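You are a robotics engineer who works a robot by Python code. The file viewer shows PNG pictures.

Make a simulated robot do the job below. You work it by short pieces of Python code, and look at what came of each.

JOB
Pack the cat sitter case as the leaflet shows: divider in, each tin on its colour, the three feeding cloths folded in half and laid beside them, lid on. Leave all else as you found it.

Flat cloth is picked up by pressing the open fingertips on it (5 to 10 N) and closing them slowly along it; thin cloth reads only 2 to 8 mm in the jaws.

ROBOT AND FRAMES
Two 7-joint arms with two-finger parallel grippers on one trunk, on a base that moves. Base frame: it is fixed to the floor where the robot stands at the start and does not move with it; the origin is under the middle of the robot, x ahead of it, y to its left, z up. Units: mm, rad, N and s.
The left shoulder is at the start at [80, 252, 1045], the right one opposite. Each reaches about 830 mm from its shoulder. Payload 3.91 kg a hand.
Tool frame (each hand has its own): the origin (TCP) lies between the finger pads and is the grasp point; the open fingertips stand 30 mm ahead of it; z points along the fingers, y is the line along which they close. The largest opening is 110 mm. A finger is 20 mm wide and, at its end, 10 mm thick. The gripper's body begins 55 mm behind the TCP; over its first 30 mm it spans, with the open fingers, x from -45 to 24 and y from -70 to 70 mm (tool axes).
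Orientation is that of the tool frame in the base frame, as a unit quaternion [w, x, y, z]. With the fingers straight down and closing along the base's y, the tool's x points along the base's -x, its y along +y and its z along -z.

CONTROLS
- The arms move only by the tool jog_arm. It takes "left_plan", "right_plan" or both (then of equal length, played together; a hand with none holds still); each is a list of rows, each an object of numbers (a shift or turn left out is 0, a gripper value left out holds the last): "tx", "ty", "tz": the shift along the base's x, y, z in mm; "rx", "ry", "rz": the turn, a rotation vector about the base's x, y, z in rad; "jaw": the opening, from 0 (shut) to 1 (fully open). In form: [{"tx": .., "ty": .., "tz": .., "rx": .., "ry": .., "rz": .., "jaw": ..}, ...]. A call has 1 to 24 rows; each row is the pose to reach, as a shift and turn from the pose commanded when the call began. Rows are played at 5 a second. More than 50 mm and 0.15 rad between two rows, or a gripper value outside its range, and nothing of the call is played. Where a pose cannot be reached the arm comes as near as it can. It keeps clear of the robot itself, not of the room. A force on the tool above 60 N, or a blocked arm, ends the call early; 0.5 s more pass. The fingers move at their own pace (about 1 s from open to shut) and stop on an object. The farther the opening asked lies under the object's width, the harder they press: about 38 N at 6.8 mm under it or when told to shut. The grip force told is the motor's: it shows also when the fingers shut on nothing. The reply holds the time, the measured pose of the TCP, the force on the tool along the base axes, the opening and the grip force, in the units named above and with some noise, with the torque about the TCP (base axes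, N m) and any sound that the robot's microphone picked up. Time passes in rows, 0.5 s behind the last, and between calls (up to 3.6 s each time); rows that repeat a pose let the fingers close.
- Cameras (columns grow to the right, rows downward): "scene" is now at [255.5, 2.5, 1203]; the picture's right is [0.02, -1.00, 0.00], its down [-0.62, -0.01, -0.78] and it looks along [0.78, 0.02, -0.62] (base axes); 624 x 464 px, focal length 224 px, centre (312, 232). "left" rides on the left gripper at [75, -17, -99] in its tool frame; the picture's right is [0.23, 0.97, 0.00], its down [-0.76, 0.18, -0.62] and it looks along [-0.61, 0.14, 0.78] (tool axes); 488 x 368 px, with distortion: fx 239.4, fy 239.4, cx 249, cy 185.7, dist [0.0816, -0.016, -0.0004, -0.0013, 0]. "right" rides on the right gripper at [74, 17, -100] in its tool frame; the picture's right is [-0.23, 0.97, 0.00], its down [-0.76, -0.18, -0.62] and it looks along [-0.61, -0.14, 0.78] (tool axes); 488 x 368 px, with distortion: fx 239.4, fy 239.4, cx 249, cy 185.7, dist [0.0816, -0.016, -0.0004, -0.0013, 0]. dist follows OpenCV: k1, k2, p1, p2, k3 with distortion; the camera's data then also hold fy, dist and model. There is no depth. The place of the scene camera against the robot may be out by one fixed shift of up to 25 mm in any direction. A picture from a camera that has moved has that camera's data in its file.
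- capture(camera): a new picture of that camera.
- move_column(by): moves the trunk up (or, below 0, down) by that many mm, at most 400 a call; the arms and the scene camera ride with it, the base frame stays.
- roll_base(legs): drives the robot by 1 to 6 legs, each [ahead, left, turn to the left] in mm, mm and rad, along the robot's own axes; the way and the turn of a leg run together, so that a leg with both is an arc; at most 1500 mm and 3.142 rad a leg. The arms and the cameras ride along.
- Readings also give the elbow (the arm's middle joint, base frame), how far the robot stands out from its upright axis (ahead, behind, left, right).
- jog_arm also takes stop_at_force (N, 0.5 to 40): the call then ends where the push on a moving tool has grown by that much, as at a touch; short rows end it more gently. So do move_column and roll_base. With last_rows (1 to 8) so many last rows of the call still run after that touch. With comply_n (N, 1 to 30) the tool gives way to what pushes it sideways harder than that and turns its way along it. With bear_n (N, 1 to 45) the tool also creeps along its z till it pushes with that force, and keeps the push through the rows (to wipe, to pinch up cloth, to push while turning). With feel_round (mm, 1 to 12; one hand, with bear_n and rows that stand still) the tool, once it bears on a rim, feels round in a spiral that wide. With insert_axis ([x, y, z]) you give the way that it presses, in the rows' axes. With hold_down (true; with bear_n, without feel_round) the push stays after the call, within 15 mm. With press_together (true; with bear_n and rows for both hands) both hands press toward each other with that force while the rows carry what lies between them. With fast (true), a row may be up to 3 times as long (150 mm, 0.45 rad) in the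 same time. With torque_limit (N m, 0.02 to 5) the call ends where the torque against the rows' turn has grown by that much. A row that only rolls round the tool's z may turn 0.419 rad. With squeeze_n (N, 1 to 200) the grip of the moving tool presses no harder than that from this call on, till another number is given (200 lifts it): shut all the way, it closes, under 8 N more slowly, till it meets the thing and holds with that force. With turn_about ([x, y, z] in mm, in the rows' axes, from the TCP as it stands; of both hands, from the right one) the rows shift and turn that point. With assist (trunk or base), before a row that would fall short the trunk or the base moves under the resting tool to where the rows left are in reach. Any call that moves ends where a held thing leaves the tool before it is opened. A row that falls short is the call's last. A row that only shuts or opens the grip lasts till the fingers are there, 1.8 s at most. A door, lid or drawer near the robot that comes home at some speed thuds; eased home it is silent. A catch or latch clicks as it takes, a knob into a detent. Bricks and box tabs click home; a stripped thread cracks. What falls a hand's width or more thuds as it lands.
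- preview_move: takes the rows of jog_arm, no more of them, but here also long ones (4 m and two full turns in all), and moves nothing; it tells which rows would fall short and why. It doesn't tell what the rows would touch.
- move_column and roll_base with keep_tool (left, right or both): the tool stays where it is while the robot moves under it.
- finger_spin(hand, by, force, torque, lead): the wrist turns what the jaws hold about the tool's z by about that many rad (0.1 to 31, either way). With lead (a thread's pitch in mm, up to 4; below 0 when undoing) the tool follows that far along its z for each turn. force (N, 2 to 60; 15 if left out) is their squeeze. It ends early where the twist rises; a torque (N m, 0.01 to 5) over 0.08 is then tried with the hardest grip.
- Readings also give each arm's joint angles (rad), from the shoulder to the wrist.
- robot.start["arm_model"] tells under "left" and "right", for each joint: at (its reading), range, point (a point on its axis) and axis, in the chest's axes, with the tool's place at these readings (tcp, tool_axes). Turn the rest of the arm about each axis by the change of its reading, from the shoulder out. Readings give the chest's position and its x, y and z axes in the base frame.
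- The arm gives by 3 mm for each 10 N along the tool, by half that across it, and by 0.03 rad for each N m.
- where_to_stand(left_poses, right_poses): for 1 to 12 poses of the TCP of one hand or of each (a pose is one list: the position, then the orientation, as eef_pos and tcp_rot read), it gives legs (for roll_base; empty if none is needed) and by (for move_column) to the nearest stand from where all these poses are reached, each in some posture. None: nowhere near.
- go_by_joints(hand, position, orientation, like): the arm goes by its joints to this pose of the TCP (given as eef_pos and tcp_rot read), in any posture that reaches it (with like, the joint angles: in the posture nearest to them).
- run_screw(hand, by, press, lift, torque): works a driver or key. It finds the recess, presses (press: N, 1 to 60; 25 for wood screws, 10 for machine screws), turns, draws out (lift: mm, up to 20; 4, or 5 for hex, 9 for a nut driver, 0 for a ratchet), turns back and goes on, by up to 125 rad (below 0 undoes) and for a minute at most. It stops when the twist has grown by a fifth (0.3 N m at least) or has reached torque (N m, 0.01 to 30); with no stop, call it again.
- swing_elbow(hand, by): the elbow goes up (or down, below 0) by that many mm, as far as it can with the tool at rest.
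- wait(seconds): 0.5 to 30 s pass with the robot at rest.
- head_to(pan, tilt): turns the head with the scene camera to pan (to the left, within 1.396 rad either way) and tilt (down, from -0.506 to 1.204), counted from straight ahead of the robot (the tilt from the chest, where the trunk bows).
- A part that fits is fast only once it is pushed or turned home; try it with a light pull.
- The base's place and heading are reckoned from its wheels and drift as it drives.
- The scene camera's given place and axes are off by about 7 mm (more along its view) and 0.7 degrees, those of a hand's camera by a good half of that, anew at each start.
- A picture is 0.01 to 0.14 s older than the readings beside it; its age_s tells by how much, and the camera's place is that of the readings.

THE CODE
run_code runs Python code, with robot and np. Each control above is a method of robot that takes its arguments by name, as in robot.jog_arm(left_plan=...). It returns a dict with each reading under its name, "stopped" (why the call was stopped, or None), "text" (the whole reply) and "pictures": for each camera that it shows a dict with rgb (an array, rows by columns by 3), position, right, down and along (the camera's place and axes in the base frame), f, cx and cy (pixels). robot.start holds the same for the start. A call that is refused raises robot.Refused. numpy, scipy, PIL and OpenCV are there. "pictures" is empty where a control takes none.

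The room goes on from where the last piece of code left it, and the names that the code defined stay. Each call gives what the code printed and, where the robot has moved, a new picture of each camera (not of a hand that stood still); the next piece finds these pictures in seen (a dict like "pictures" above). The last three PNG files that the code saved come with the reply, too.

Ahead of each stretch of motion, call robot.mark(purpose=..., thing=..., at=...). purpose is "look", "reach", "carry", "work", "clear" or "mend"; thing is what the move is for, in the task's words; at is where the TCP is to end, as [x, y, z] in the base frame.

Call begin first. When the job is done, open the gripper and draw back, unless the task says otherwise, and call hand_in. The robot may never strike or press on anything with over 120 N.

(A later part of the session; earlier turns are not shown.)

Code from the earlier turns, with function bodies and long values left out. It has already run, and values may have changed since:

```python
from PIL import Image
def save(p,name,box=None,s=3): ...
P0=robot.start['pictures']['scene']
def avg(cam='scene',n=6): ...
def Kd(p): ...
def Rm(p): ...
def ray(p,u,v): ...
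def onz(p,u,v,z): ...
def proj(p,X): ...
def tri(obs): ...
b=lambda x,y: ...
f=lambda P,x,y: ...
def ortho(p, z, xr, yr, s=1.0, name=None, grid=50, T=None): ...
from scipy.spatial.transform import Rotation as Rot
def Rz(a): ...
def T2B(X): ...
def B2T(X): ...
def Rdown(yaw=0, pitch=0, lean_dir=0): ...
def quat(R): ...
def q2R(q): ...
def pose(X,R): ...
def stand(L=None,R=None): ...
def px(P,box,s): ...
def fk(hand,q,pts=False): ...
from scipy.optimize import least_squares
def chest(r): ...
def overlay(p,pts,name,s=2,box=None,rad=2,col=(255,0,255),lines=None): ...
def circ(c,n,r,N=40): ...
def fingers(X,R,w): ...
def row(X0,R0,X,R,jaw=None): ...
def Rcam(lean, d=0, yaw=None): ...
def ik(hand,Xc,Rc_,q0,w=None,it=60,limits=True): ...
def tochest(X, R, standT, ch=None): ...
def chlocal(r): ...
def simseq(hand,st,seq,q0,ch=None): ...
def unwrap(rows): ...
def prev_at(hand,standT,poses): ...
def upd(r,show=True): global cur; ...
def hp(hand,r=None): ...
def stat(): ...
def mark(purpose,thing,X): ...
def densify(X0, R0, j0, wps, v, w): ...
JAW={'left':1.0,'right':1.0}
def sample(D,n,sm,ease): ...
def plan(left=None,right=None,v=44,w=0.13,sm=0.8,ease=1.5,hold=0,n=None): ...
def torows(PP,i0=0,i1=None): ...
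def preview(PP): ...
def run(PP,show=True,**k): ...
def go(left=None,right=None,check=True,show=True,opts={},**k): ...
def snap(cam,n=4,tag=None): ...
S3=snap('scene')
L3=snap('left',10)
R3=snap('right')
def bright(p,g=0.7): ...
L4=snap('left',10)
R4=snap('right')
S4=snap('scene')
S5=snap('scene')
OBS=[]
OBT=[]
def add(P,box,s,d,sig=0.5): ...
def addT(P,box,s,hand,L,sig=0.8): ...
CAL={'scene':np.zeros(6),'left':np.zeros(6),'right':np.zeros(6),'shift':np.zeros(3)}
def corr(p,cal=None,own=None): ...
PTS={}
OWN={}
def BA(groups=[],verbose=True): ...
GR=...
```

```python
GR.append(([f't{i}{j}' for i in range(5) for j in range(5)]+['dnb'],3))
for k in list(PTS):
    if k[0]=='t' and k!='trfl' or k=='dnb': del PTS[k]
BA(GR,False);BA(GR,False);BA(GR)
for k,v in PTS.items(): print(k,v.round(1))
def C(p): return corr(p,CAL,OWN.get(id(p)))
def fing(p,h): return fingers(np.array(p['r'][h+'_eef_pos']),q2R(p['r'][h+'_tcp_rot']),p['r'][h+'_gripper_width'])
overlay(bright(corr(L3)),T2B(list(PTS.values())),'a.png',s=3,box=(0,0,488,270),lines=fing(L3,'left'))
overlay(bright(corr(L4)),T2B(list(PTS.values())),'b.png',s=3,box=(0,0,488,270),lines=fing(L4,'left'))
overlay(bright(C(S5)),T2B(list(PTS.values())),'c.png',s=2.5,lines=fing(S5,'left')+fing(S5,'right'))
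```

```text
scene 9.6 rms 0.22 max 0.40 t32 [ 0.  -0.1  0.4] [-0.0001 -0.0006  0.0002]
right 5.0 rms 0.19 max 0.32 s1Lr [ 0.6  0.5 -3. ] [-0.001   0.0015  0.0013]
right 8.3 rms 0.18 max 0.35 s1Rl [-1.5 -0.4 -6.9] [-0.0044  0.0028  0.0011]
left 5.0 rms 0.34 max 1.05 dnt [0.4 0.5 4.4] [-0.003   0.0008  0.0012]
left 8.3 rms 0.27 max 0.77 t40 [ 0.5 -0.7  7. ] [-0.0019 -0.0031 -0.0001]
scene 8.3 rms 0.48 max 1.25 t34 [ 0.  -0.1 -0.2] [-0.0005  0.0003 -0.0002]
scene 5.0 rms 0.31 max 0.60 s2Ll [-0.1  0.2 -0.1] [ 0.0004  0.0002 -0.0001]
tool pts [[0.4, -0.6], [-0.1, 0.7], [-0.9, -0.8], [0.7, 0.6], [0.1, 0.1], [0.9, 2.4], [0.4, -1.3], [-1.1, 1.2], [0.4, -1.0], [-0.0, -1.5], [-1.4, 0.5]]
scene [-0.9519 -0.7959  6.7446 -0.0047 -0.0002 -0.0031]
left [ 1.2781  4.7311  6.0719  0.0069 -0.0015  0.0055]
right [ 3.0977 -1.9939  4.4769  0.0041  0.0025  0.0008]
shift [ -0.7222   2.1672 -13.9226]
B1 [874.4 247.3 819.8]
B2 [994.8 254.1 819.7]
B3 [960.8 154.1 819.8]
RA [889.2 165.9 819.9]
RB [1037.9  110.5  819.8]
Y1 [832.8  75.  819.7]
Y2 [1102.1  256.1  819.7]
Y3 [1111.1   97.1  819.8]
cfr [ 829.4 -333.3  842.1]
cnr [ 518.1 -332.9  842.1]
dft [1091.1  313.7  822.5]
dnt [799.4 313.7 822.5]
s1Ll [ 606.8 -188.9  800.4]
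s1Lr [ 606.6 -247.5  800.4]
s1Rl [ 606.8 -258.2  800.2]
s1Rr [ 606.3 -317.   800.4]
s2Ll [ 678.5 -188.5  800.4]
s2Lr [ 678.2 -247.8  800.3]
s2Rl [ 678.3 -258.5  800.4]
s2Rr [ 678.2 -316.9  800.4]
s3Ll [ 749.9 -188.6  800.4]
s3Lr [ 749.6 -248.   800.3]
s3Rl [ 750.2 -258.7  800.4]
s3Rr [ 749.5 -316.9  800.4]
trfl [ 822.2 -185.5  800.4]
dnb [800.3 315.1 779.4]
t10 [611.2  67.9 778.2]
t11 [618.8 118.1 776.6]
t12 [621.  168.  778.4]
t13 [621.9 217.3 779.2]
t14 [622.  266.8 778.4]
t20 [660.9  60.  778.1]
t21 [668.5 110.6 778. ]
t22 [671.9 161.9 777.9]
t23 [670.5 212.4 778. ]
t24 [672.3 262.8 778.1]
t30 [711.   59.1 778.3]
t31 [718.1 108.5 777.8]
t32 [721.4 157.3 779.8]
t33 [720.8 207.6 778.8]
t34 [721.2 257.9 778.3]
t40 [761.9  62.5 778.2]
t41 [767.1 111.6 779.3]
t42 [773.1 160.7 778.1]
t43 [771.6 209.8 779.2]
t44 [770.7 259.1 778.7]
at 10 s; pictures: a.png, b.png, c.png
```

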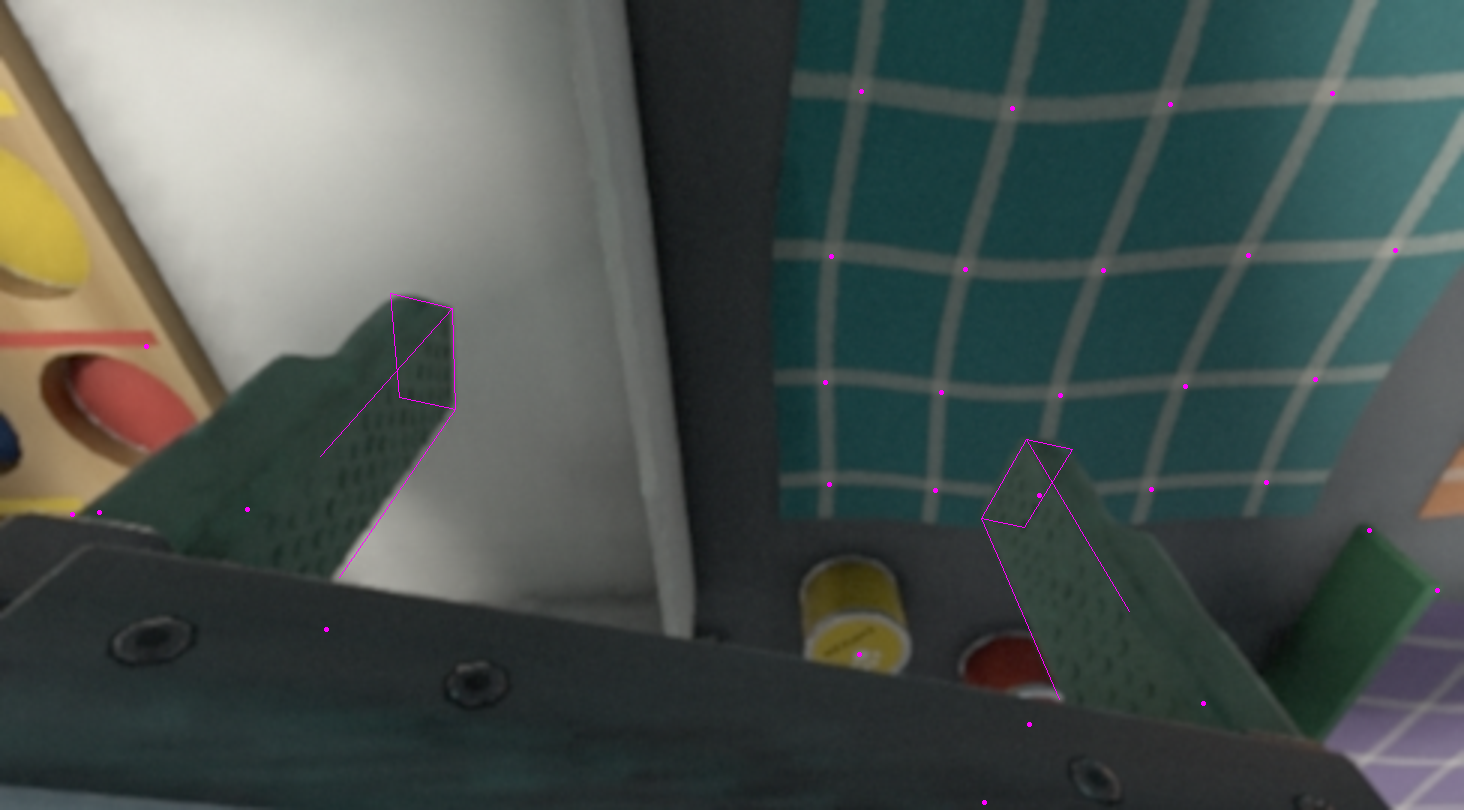

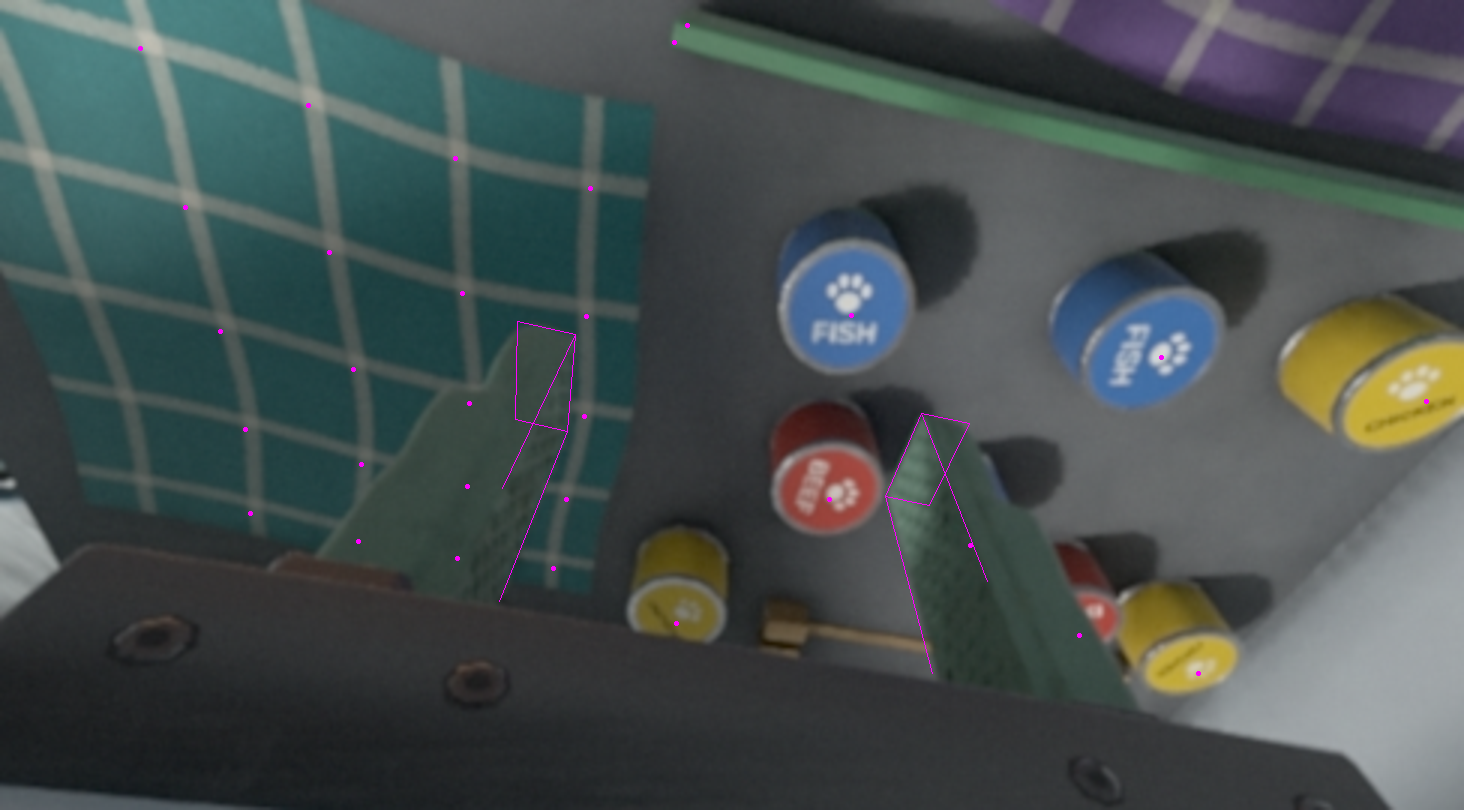

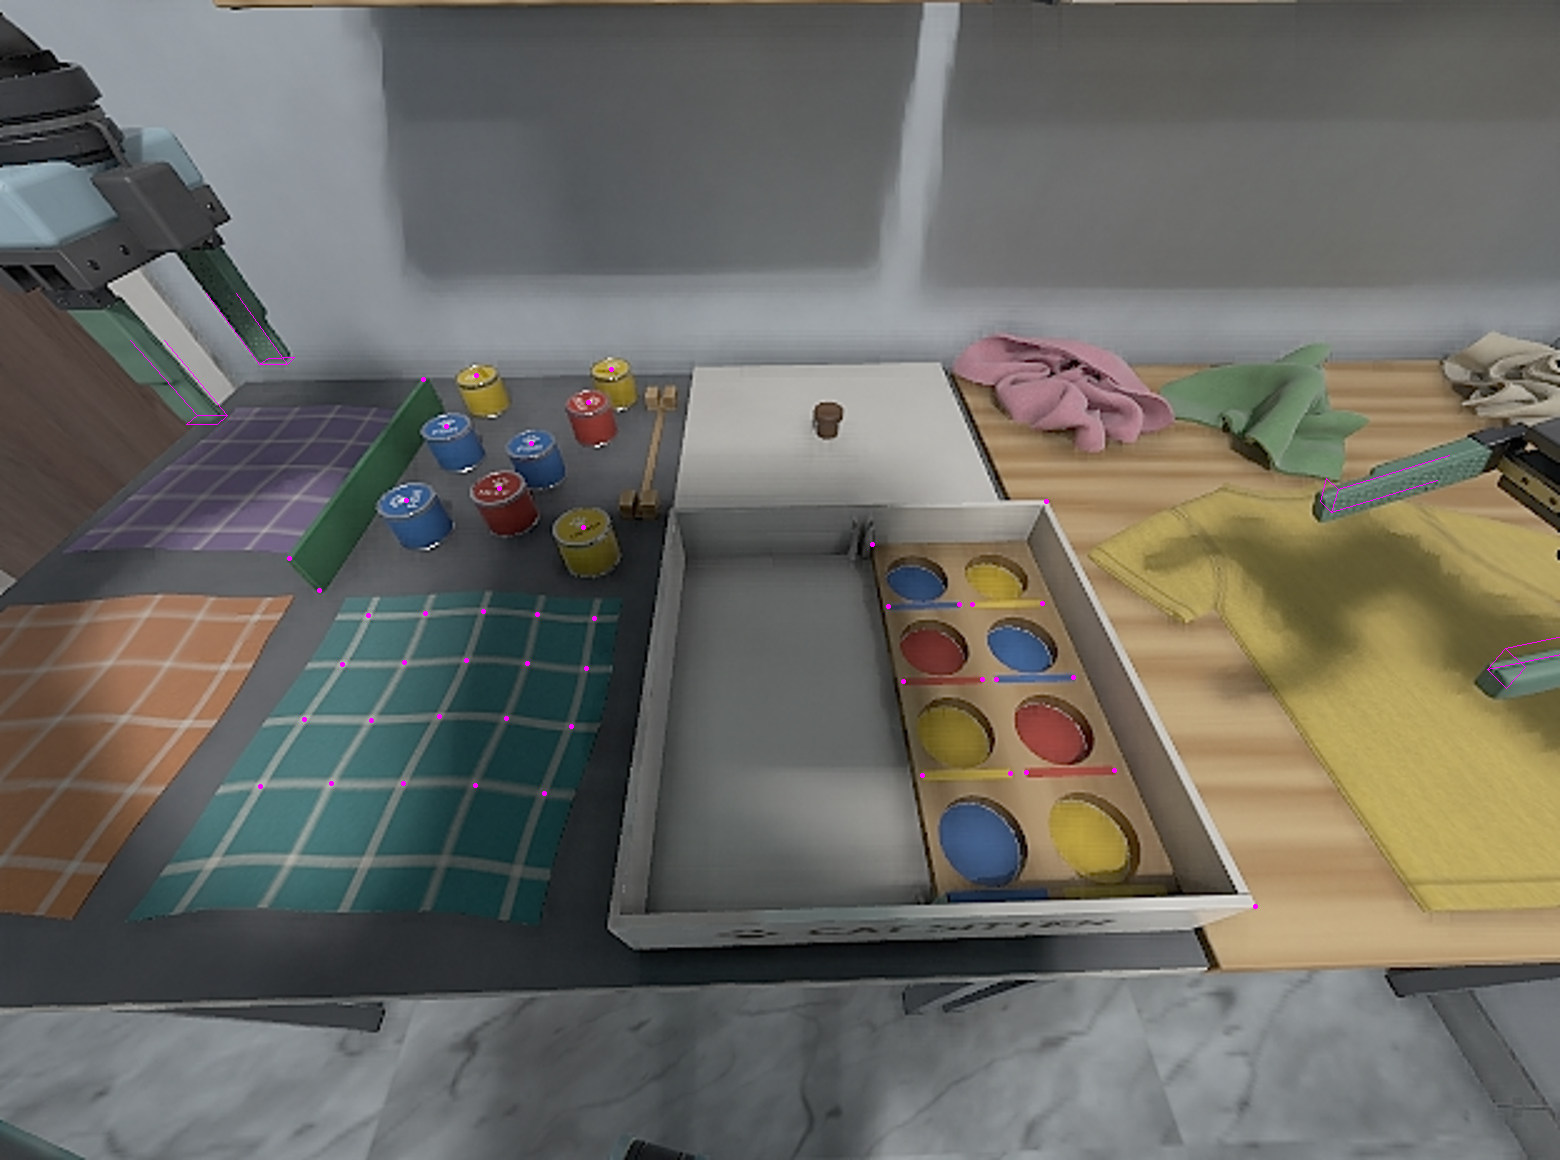

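```python
P0['cam']='scene';P0['r']={k:v for k,v in robot.start.items() if k!='pictures'}
def multi(items,name,s=8):
    ims=[]
    for p,box,lines in items:
        overlay(bright(p),None,'tmp.jpg',s=s,box=box,lines=lines); ims.append(Image.open('tmp.jpg').copy())
    W=max(i.width for i in ims);H=max(i.height for i in ims);n=len(ims);c=min(n,3)
    out=Image.new('RGB',(W*c,H*((n+c-1)//c)))
    for k,i in enumerate(ims): out.paste(i,(W*(k%c),H*(k//c)))
    out.save(name)
its=[(C(S5),(60,120,125,185),fing(S5,'left')),(C(S5),(515,175,580,240),fing(S5,'right')),(C(S5),(559,240,624,305),fing(S5,'right')),
 (C(S4),(230,100,295,165),fing(S4,'left')),(C(S3),(345,225,410,290),fing(S3,'left')),(C(S3),(270,180,335,245),fing(S3,'left')),
 (C(P0),(165,290,230,355),fing(P0,'left')),(C(P0),(390,280,455,345),fing(P0,'right')),(C(P0),(495,280,560,345),fing(P0,'right'))]
multi(its,'a.png',7)
```

```text
at 10 s; pictures: a.png
```

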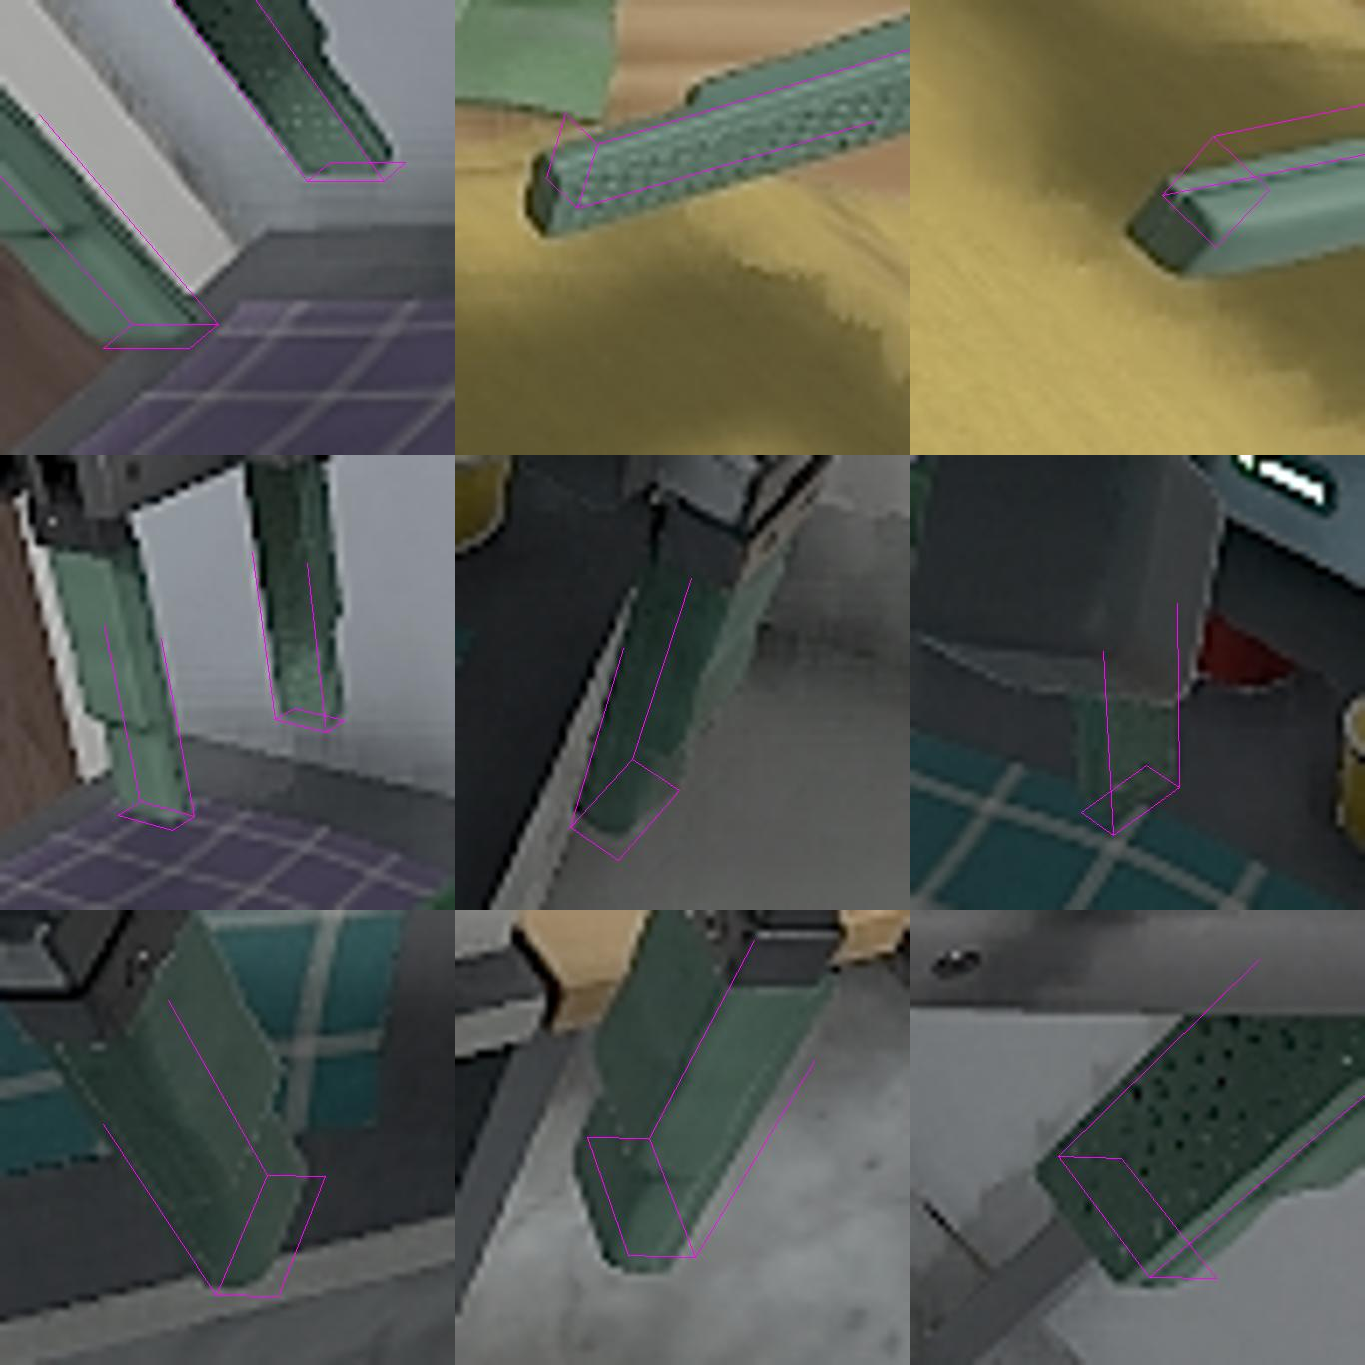

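```python
mark('reach','divider',[934,314,880])
r=go(left=[([900,305,940],Rcam(0.3,0,0.25),0.35),([934,314,880],Rcam(0.35),0.28)])
L6=snap('left',10);S6=snap('scene')
overlay(bright(corr(L6)),T2B(list(PTS.values())),'a.png',s=3,box=(0,0,488,270),lines=fing(L6,'left')+[T2B([[800,314,816.5],[1091,314,816.5]])])
save(bright(S6),'b.png',(60,60,360,260),5)
```

```text
t 12.9 stopped: None
left [934.6 313.2 879.8] z [ 0.347 -0.003 -0.938] y [-0.003 -1.     0.003] F [-0.  -0.1  0.3] M [0.03 0.   0.02] w 32.0 ff 0.2
   q [ 2.13  1.24 -1.5   1.43  1.4  -1.3  -2.66] elb [ 580.  425. 1043.]
right [ 649.8 -450.   960.5] z [ 0.004  0.89  -0.455] y [ 1.    -0.005 -0.   ] F [-0.  -0.1  0.2] M [-0.02  0.02  0.  ] w 110.2 ff 0.0
   q [ 2.1   1.04 -1.48  1.46 -0.51  1.46 -1.47] elb [ 341. -631. 1036.]
left joints allow a turn about the tool's z of: [0.349, -5.585]
at 13 s; pictures: scene, left, a.png, b.png
```

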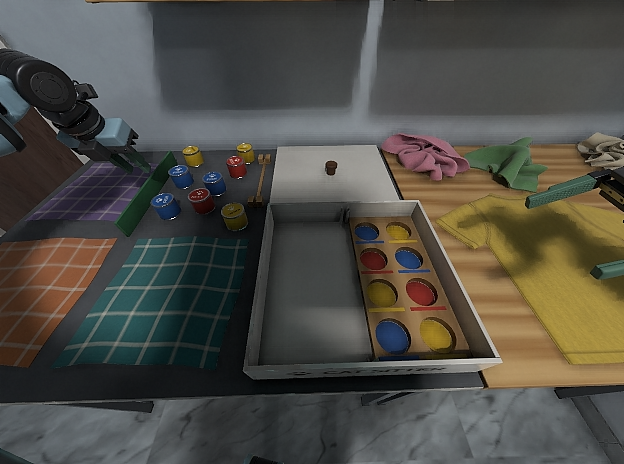

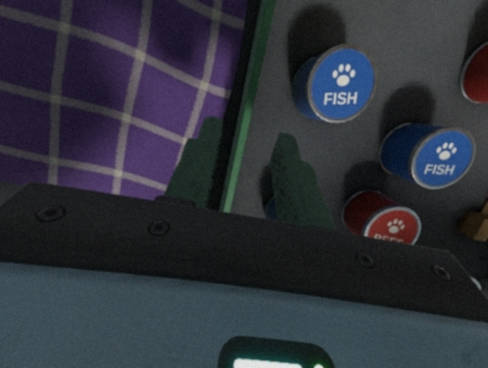

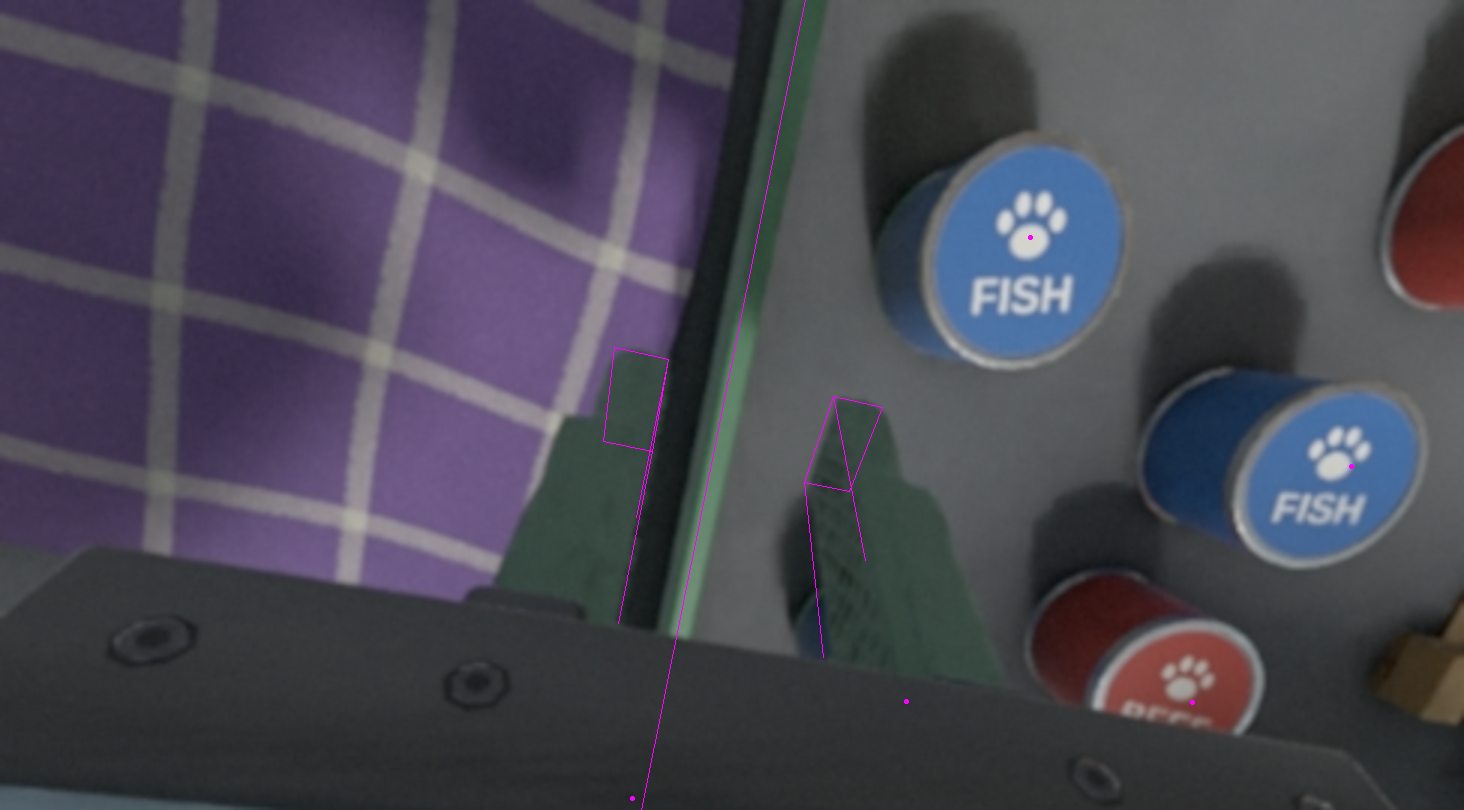

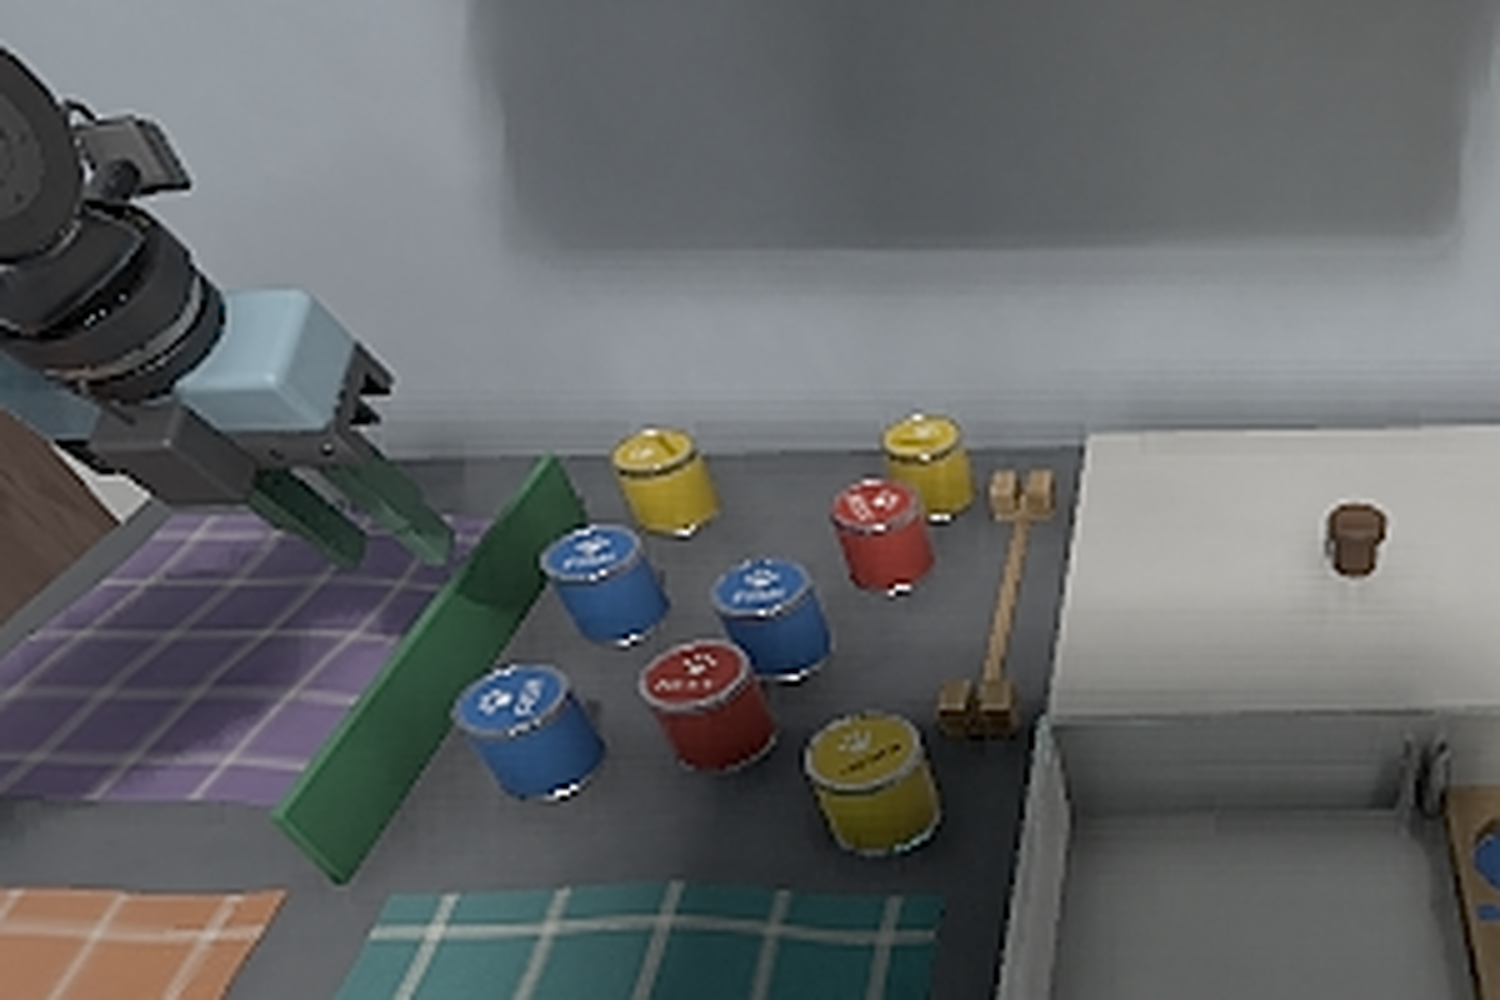

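```python
def samp(p,W):
    uv=proj(p,W.reshape(-1,3)).astype(np.float32)
    im=np.asarray(p['rgb']).astype(np.float32)
    from scipy.ndimage import map_coordinates
    out=np.stack([map_coordinates(im[...,c],[uv[:,1],uv[:,0]],order=1,mode='constant',cval=np.nan) for c in range(3)],1)
    return out.reshape(W.shape[:-1]+(3,))
def sat(c): 
    return (c.max(-1)-c.min(-1))/(c.max(-1)+8)
def fit_tin(p,c0,z,r0=21.3,search=10,freer=False):
    # centre of the coloured disc inside the silver rim; table frame
    th=np.linspace(0,2*np.pi,72,endpoint=False);U=np.stack([np.cos(th),np.sin(th),0*th],1)
    best=None
    for da in np.arange(-search,search+.1,1):
        for db in np.arange(-search,search+.1,1):
            c=np.array([c0[0]+da,c0[1]+db,z])
            s=sat(samp(p,T2B(c+np.stack([U*(r0-1.8),U*(r0+1.0)]))))
            v=np.nan_to_num(s[0]-s[1]).clip(-.1,.35).mean()
            if best is None or v>best[0]:best=(v,c)
    c=best[1];r=r0
    for it in range(3):
        rr=np.arange(r-3.5,r+2.6,0.25)
        s=sat(samp(p,T2B(c+rr[:,None,None]*U[None])))
        from scipy.ndimage import gaussian_filter1d
        g=gaussian_filter1d(np.nan_to_num(s),2,axis=0,order=1)
        k=g.argmin(0);w=-g.min(0);ok=(w>0.45*np.percentile(w,70))&(k>0)&(k<len(rr)-1)&~np.isnan(s).any(0)
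        E=c[:2]+rr[k][ok,None]*U[ok,:2]
        f_=least_squares(lambda x:np.r_[np.linalg.norm(E-x[:2],axis=1)-x[2],(x[2]-r0)*(0.01 if freer else 1.5)],np.r_[c[:2],r],loss='soft_l1',f_scale=0.4)
        c=np.r_[f_.x[:2],z];r=f_.x[2]
    return c,r,int(ok.sum()),float(np.sqrt(np.mean(f_.fun**2)))
for nm,p,keys,z in (('L4',C(L4),['B1','B2','RA','Y1','Y2','Y3'],819.8),('L6',corr(L6),['B2','B3','RA'],813.5)):
    for k in keys: print(nm,k,PTS[k].round(1),[np.round(v,2) for v in fit_tin(p,PTS[k],z,freer=True)])
```

```text
L4 B1 [874.4 247.3 819.8] [array([875.35, 244.98, 819.8 ]), np.float64(22.56), np.int64(72), np.float64(0.18)]
L4 B2 [994.8 254.1 819.7] [array([996.42, 250.76, 819.8 ]), np.float64(22.62), np.int64(72), np.float64(0.28)]
L4 RA [889.2 165.9 819.9] [array([890.79, 163.83, 819.8 ]), np.float64(22.33), np.int64(72), np.float64(0.35)]
L4 Y1 [832.8  75.  819.7] [array([833.75,  72.38, 819.8 ]), np.float64(21.19), np.int64(72), np.float64(0.8)]
L4 Y2 [1102.1  256.1  819.7] [array([1105.26,  252.96,  819.8 ]), np.float64(23.49), np.int64(51), np.float64(0.39)]
L4 Y3 [1111.1   97.1  819.8] [array([1114.26,   92.88,  819.8 ]), np.float64(23.09), np.int64(72), np.float64(0.68)]
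L6 B2 [994.8 254.1 819.7] [array([991.65, 250.61, 813.5 ]), np.float64(22.51), np.int64(72), np.float64(0.13)]
L6 B3 [960.8 154.1 819.8] [array([956.78, 151.8 , 813.5 ]), np.float64(22.11), np.int64(72), np.float64(0.15)]
L6 RA [889.2 165.9 819.9] [array([887.03, 164.82, 813.5 ]), np.float64(21.43), np.int64(48), np.float64(0.24)]
at 13 s; pictures: none, as the robot has not moved
```

```python
def tc(c,r): 
    t=np.linspace(0,2*np.pi,40);return T2B(np.array(c)+r*np.stack([np.cos(t),np.sin(t),0*t],1))
p=C(L4);L=[];pp=[]
for k in ['B1','B2','RA']:
    c,r,_,_=fit_tin(p,PTS[k],819.8,freer=True);L.append(tc(c,r));pp+=[T2B(c),T2B(PTS[k])]
overlay(bright(p),pp,'a.png',s=8,box=(240,50,420,190),lines=L)
print(proj(p,T2B(PTS['B1'])),847/3-.5,305/3-.5)
```

```text
[[281.99474345 101.29882721]] 281.8333333333333 101.16666666666667
at 13 s; pictures: a.png
```

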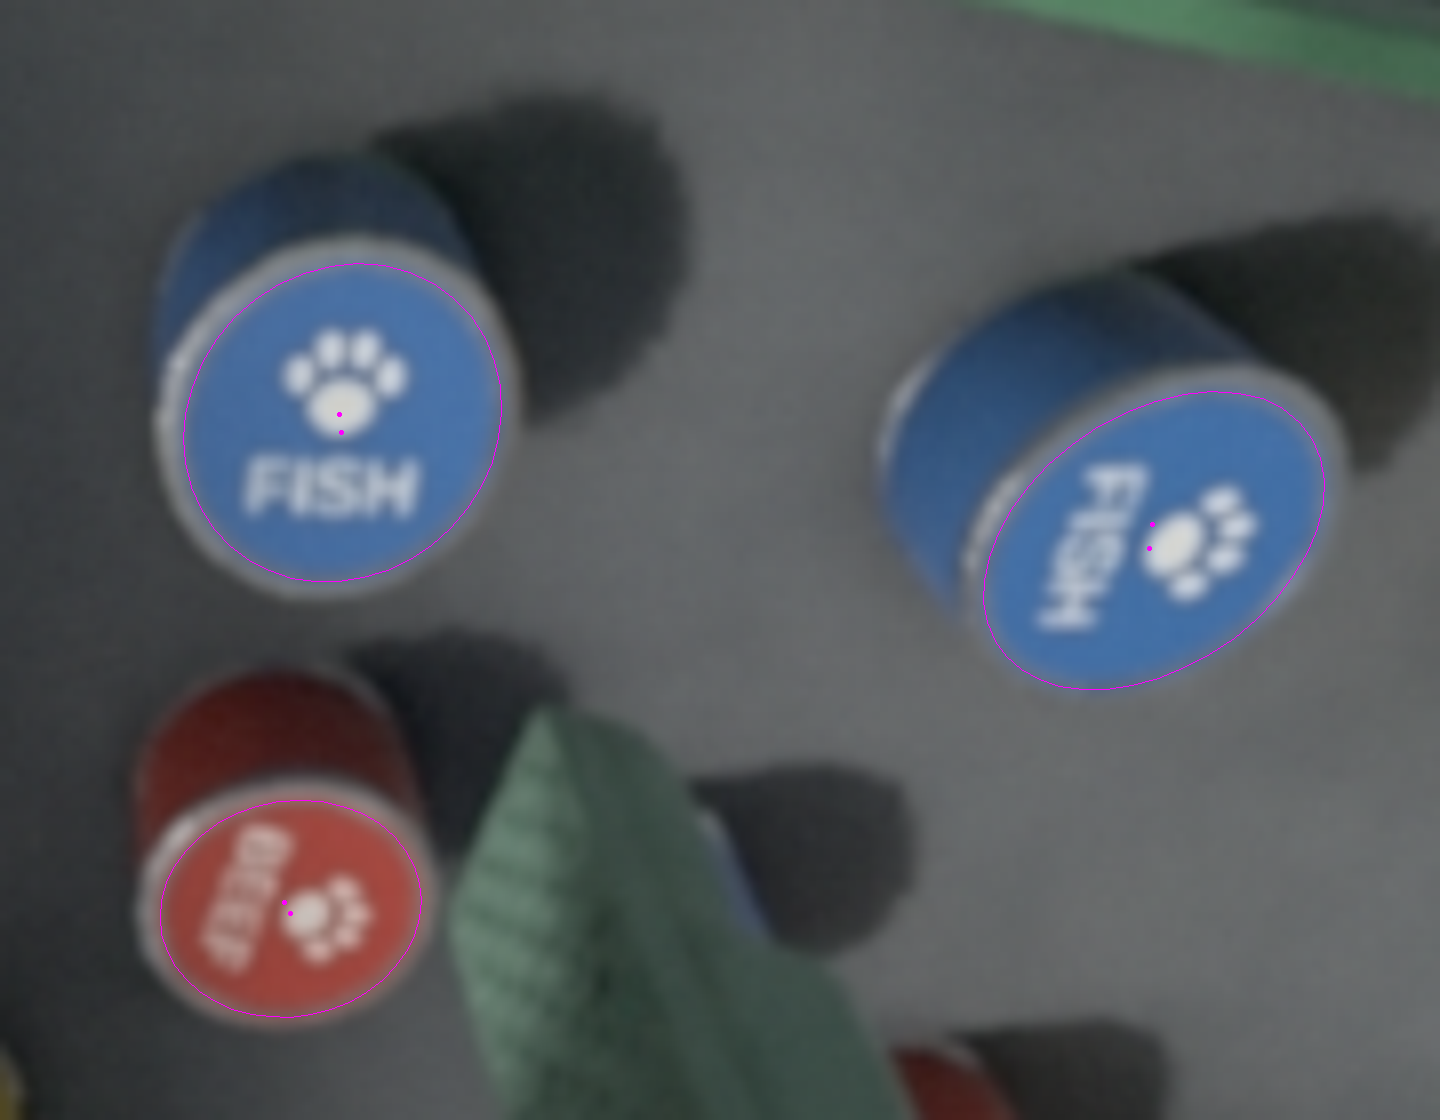

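```python
TINS=['B1','B2','B3','Y1','Y2','Y3','RA','RB']
OBS[:]=[o for o in OBS if o[1] not in TINS]
def obs_tin(P,k,p=None,z=None,sig=0.4,c0=None):
    p=p or C(P); z=z or PTS[k][2]
    c,r,n,e=fit_tin(p,PTS[k] if c0 is None else c0,z,r0=22.3,search=7)
    u,v=proj(p,T2B(c))[0];OBS.append((P,k,u,v,sig));return c.round(1),round(r,1),n,round(e,2)
for k in TINS:
    print(k,obs_tin(S5,k,sig=0.5),obs_tin(S4,k,sig=0.5))
for k in ['B1','B2','RA','Y1','Y2','Y3']: obs_tin(L4,k)
for k in ['B2','B3','RA']: obs_tin(L6,k,corr(L6),813.5)
BA(GR,False);BA(GR)
for k in TINS+['dnt','dft','dnb','cnr','cfr','s1Ll','s3Ll']: print(k,PTS[k].round(1))
```

```text
B1 (array([875.6, 248.4, 819.8]), np.float64(20.8), 72, 0.88) (array([875.5, 247.2, 819.8]), np.float64(20.5), 71, 0.85)
B2 (array([995.9, 254.6, 819.7]), np.float64(20.4), 71, 1.06) (array([995.8, 253.3, 819.7]), np.float64(20.0), 67, 1.02)
B3 (array([961.7, 155.4, 819.8]), np.float64(20.6), 72, 1.12) (array([960.8, 153.4, 819.8]), np.float64(20.3), 71, 1.26)
Y1 (array([835.6,  76.8, 819.7]), np.float64(21.5), 72, 0.58) (array([835.4,  75.4, 819.7]), np.float64(21.5), 72, 0.78)
Y2 (array([1107.8,  258.8,  819.7]), np.float64(22.2), 58, 1.14) (array([1108.8,  258.7,  819.7]), np.float64(21.5), 57, 1.23)
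Y3 (array([1118.7,   98.6,  819.8]), np.float64(22.3), 58, 1.22) (array([1121.2,   97.2,  819.8]), np.float64(20.6), 66, 1.38)
RA (array([891.1, 168.1, 819.9]), np.float64(20.5), 72, 1.01) (array([891. , 167.1, 819.9]), np.float64(20.4), 72, 1.0)
RB (array([1038.6,  112. ,  819.8]), np.float64(19.8), 68, 1.02) (array([1037.9,  110.3,  819.8]), np.float64(19.5), 60, 1.13)
scene 9.6 rms 0.22 max 0.67 dnt [ 0.  -0.1  0.4] [-0.0003 -0.0005  0.0002]
right 5.0 rms 0.20 max 0.34 cnr [ 0.4  0.6 -4.5] [-0.001   0.0022  0.0014]
right 8.3 rms 0.18 max 0.35 s2Lr [-1.5 -0.8 -9.2] [-0.0046  0.0029  0.001 ]
left 5.0 rms 0.32 max 0.83 t40 [0.8 0.8 1.9] [-0.0023  0.0032  0.0001]
left 8.3 rms 0.26 max 0.85 t40 [-0.7 -0.9  3.5] [-0.0038 -0.0013  0.0008]
scene 8.3 rms 0.47 max 1.20 t34 [ 0.1 -0.1 -0.2] [-0.0005  0.0002 -0.0001]
scene 5.0 rms 0.32 max 0.57 s2Ll [-0.1  0.2 -0.2] [ 0.0006  0.0004 -0.0001]
left 12.9 rms 0.08 max 0.11 B2 [0.9 0.2 4.4] [-0.0023  0.0005  0.0007]
tool pts [[0.4, -0.6], [-0.0, 0.7], [-0.9, -0.8], [0.7, 0.6], [0.2, 0.0], [0.9, 2.4], [0.3, -1.2], [-1.2, 1.3], [0.5, -1.0], [-0.0, -1.4], [-1.5, 0.6]]
scene [-0.944  -1.0706  8.0495 -0.0015 -0.0016 -0.004 ]
left [ 1.0915  4.6438  5.9919  0.0075 -0.0028  0.0061]
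right [ 3.1793 -1.8906  4.5422  0.0033  0.0029  0.001 ]
shift [ -1.104    3.3323 -14.2868]
B1 [873.2 245.8 820. ]
B2 [992.4 251.6 820.1]
B3 [957.9 153.3 820. ]
Y1 [832.6  75.2 820.1]
Y2 [1099.7  254.2  820.1]
Y3 [1109.8   95.8  820.1]
RA [888.7 166.  820. ]
RB [1033.1  109.6  820.1]
dnt [798.3 313.1 821.1]
dft [1087.9  311.4  821.1]
dnb [799.5 314.2 778.3]
cnr [ 517.8 -333.   839.6]
cfr [ 829.7 -333.3  839.5]
s1Ll [ 606.8 -188.4  797.8]
s3Ll [ 750.  -188.3  797.7]
at 13 s; pictures: none, as the robot has not moved
```

```python
mark('reach','divider',[935,312.3,827])
r=go(left=[([935,312.3,827],Rcam(0.35),0.28)],v=25)
r=upd(robot.jog_arm(left_plan=[{'jaw':0.0}]));JAW['left']=0
L7=snap('left',10);S7=snap('scene')
save(bright(S5),'a.png',(325,195,375,235),20)
save(bright(R4),'b.png',(150,0,400,110),6)
save(bright(S3),'c.png',(435,245,485,285),20)
```

```text
t 14.1 stopped: None
left [934.3 312.8 827.2] z [ 0.342  0.002 -0.94 ] y [ 0.002 -1.    -0.001] F [0.  0.1 0.2] M [ 0.01 -0.01  0.01] w 32.0 ff 0.0
   q [ 2.03  1.23 -1.52  1.42  1.37 -1.19 -2.64] elb [ 582.  423. 1028.]
right [ 649.9 -450.   960.4] z [ 0.004  0.89  -0.455] y [ 1.    -0.005 -0.   ] F [-0.1  0.   0.3] M [-0.03  0.01 -0.02] w 110.2 ff 0.1
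   q [ 2.1   1.04 -1.48  1.46 -0.51  1.46 -1.47] elb [ 341. -631. 1036.]
left joints allow a turn about the tool's z of: [0.349, -5.585]
t 14.6 stopped: None
left [934.3 312.8 827.3] z [ 0.342  0.002 -0.94 ] y [ 0.    -1.    -0.002] F [0.1 0.2 0.7] M [ 0.02 -0.05 -0.03] w 5.0 ff 38.1
   q [ 2.03  1.23 -1.52  1.42  1.37 -1.19 -2.64] elb [ 582.  423. 1029.]
right [ 649.9 -450.1  960.4] z [ 0.004  0.89  -0.455] y [ 1.    -0.005 -0.   ] F [-0.2 -0.1  0.3] M [-0.02 -0.   -0.03] w 110.2 ff 0.0
   q [ 2.1   1.04 -1.48  1.46 -0.51  1.46 -1.47] elb [ 341. -631. 1036.]
left joints allow a turn about the tool's z of: [0.349, -5.585]
at 15 s; pictures: scene, left, a.png, b.png, c.png
```

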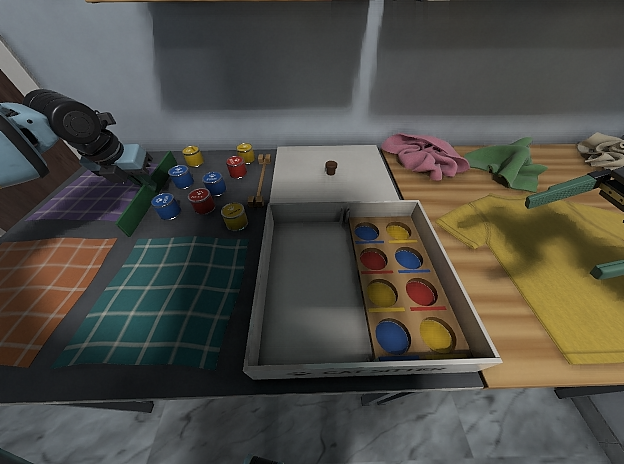

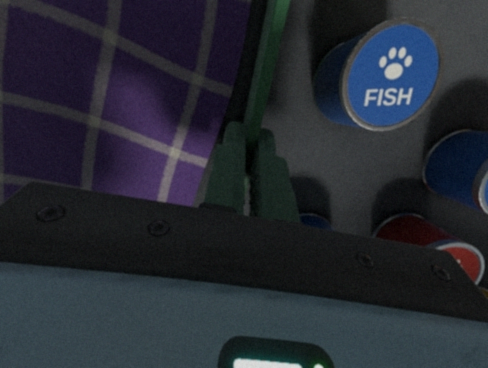

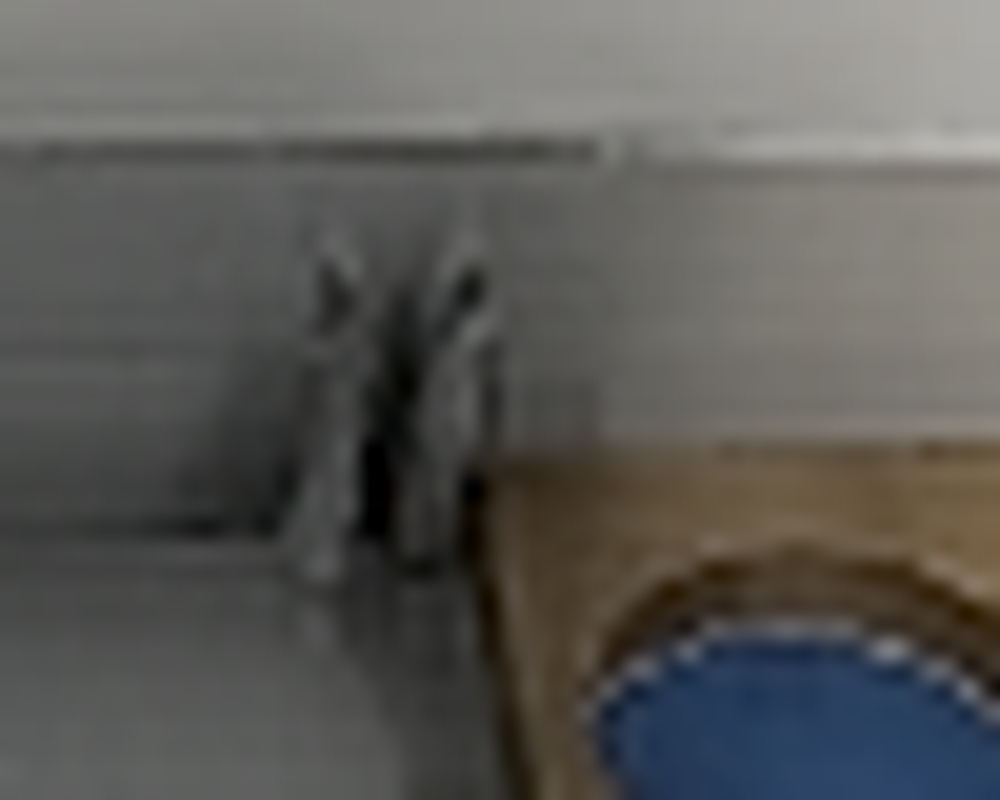

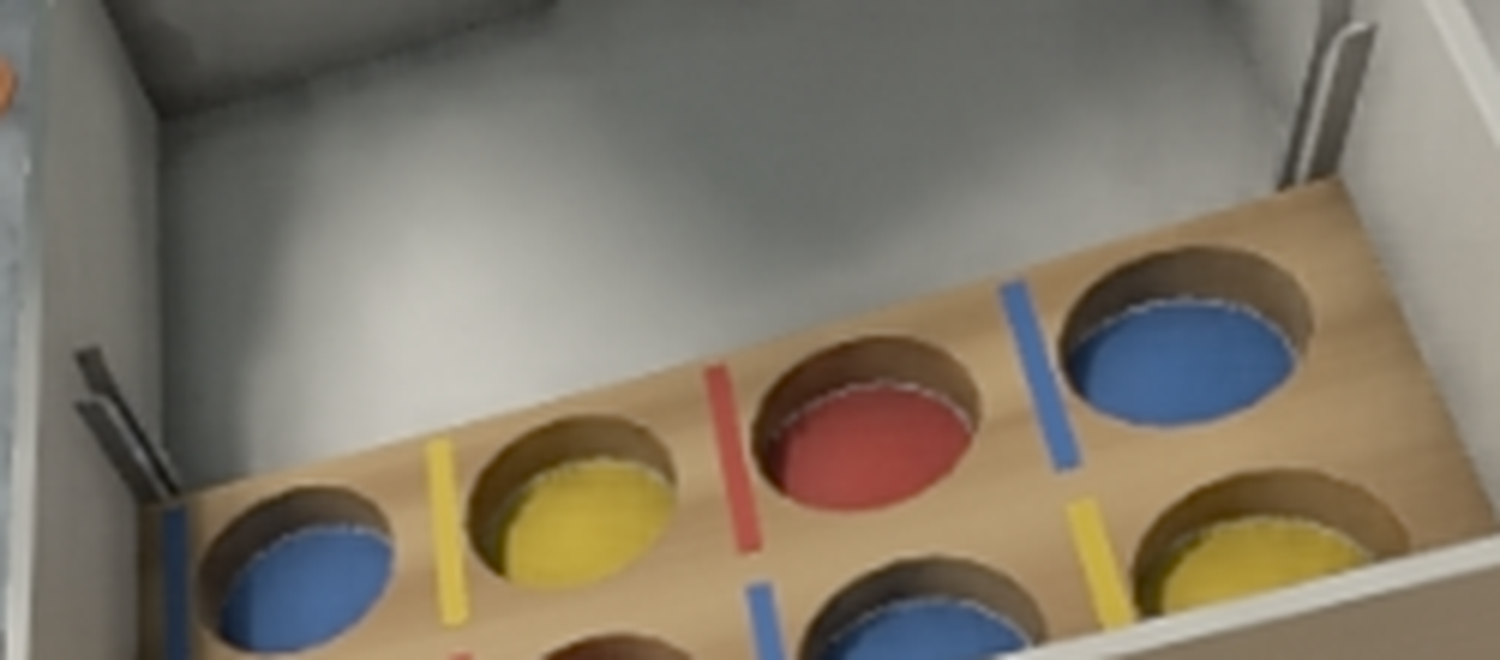

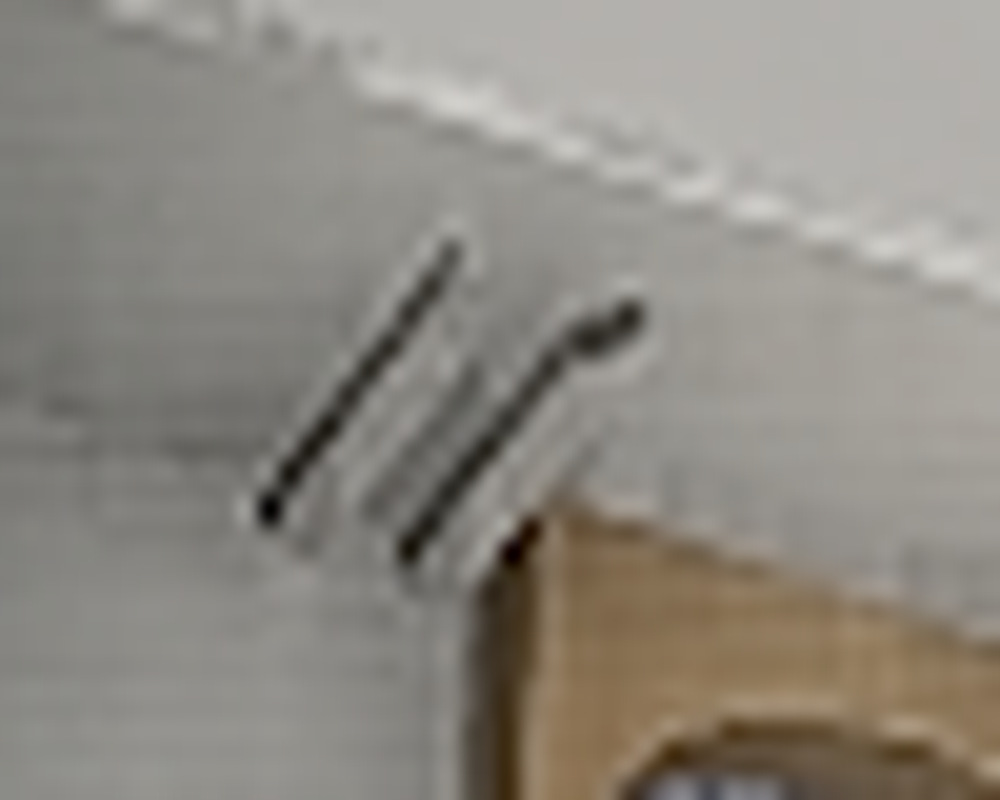

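```python
def onplane(p,u,v,axis,val):
    o,w=ray(p,u,v);o=B2T(o);w=B2T(w);return o+w*(val-o[axis])/w[axis]
f5=lambda x,y:(C(S5),x/20+325-.5,y/20+195-.5)
f3=lambda x,y:(C(S3),x/20+435-.5,y/20+245-.5)
f4=lambda x,y:(C(R4),x/6+150-.5,y/6-.5)
for nm,o in [('S5 l bot',f5(320,575)),('S5 r bot',f5(420,565)),('S5 l top',f5(335,270)),('S5 r top',f5(470,270)),('S3 l bot',f3(305,555)),('S3 r bot',f3(440,595)),('S3 r top',f3(640,310)),('R4 r top',f4(1350,26))]:
    print(nm,onplane(*o,0,815).round(1))
for nm,o in [('R4 near l top',f4(98,347)),('R4 near r top',f4(102,400))]: print(nm,onplane(*o,2,832).round(1))
print('tray near-left',onplane(*f4(148,505),2,797.8).round(1),'far',onplane(*f4(1335,178),2,797.8).round(1))
ortho(bright(C(S5)),839.5,(490,860),(-360,20),3.5,'a.png',T=T2B,grid=20)
ortho(bright(C(S5)),797.8,(500,840),(-340,-140),4,'b.png',T=T2B,grid=20)
```

```text
S5 l bot [ 815.  -166.7  786.1]
S5 r bot [ 815.  -178.1  787.4]
S5 l top [ 815.  -163.7  834.1]
S5 r top [ 815.  -178.3  833.6]
S3 l bot [ 815.  -168.2  785.4]
S3 r bot [ 815.  -180.3  786.4]
S3 r top [ 815.  -178.2  832.3]
R4 r top [ 815.  -188.7  833.9]
R4 near l top [ 532.1 -171.3  832. ]
R4 near r top [ 533.4 -189.6  832. ]
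tray near-left [ 526.7 -184.9  797.8] far [ 822.4 -184.8  797.8]
at 15 s; pictures: a.png, b.png
```

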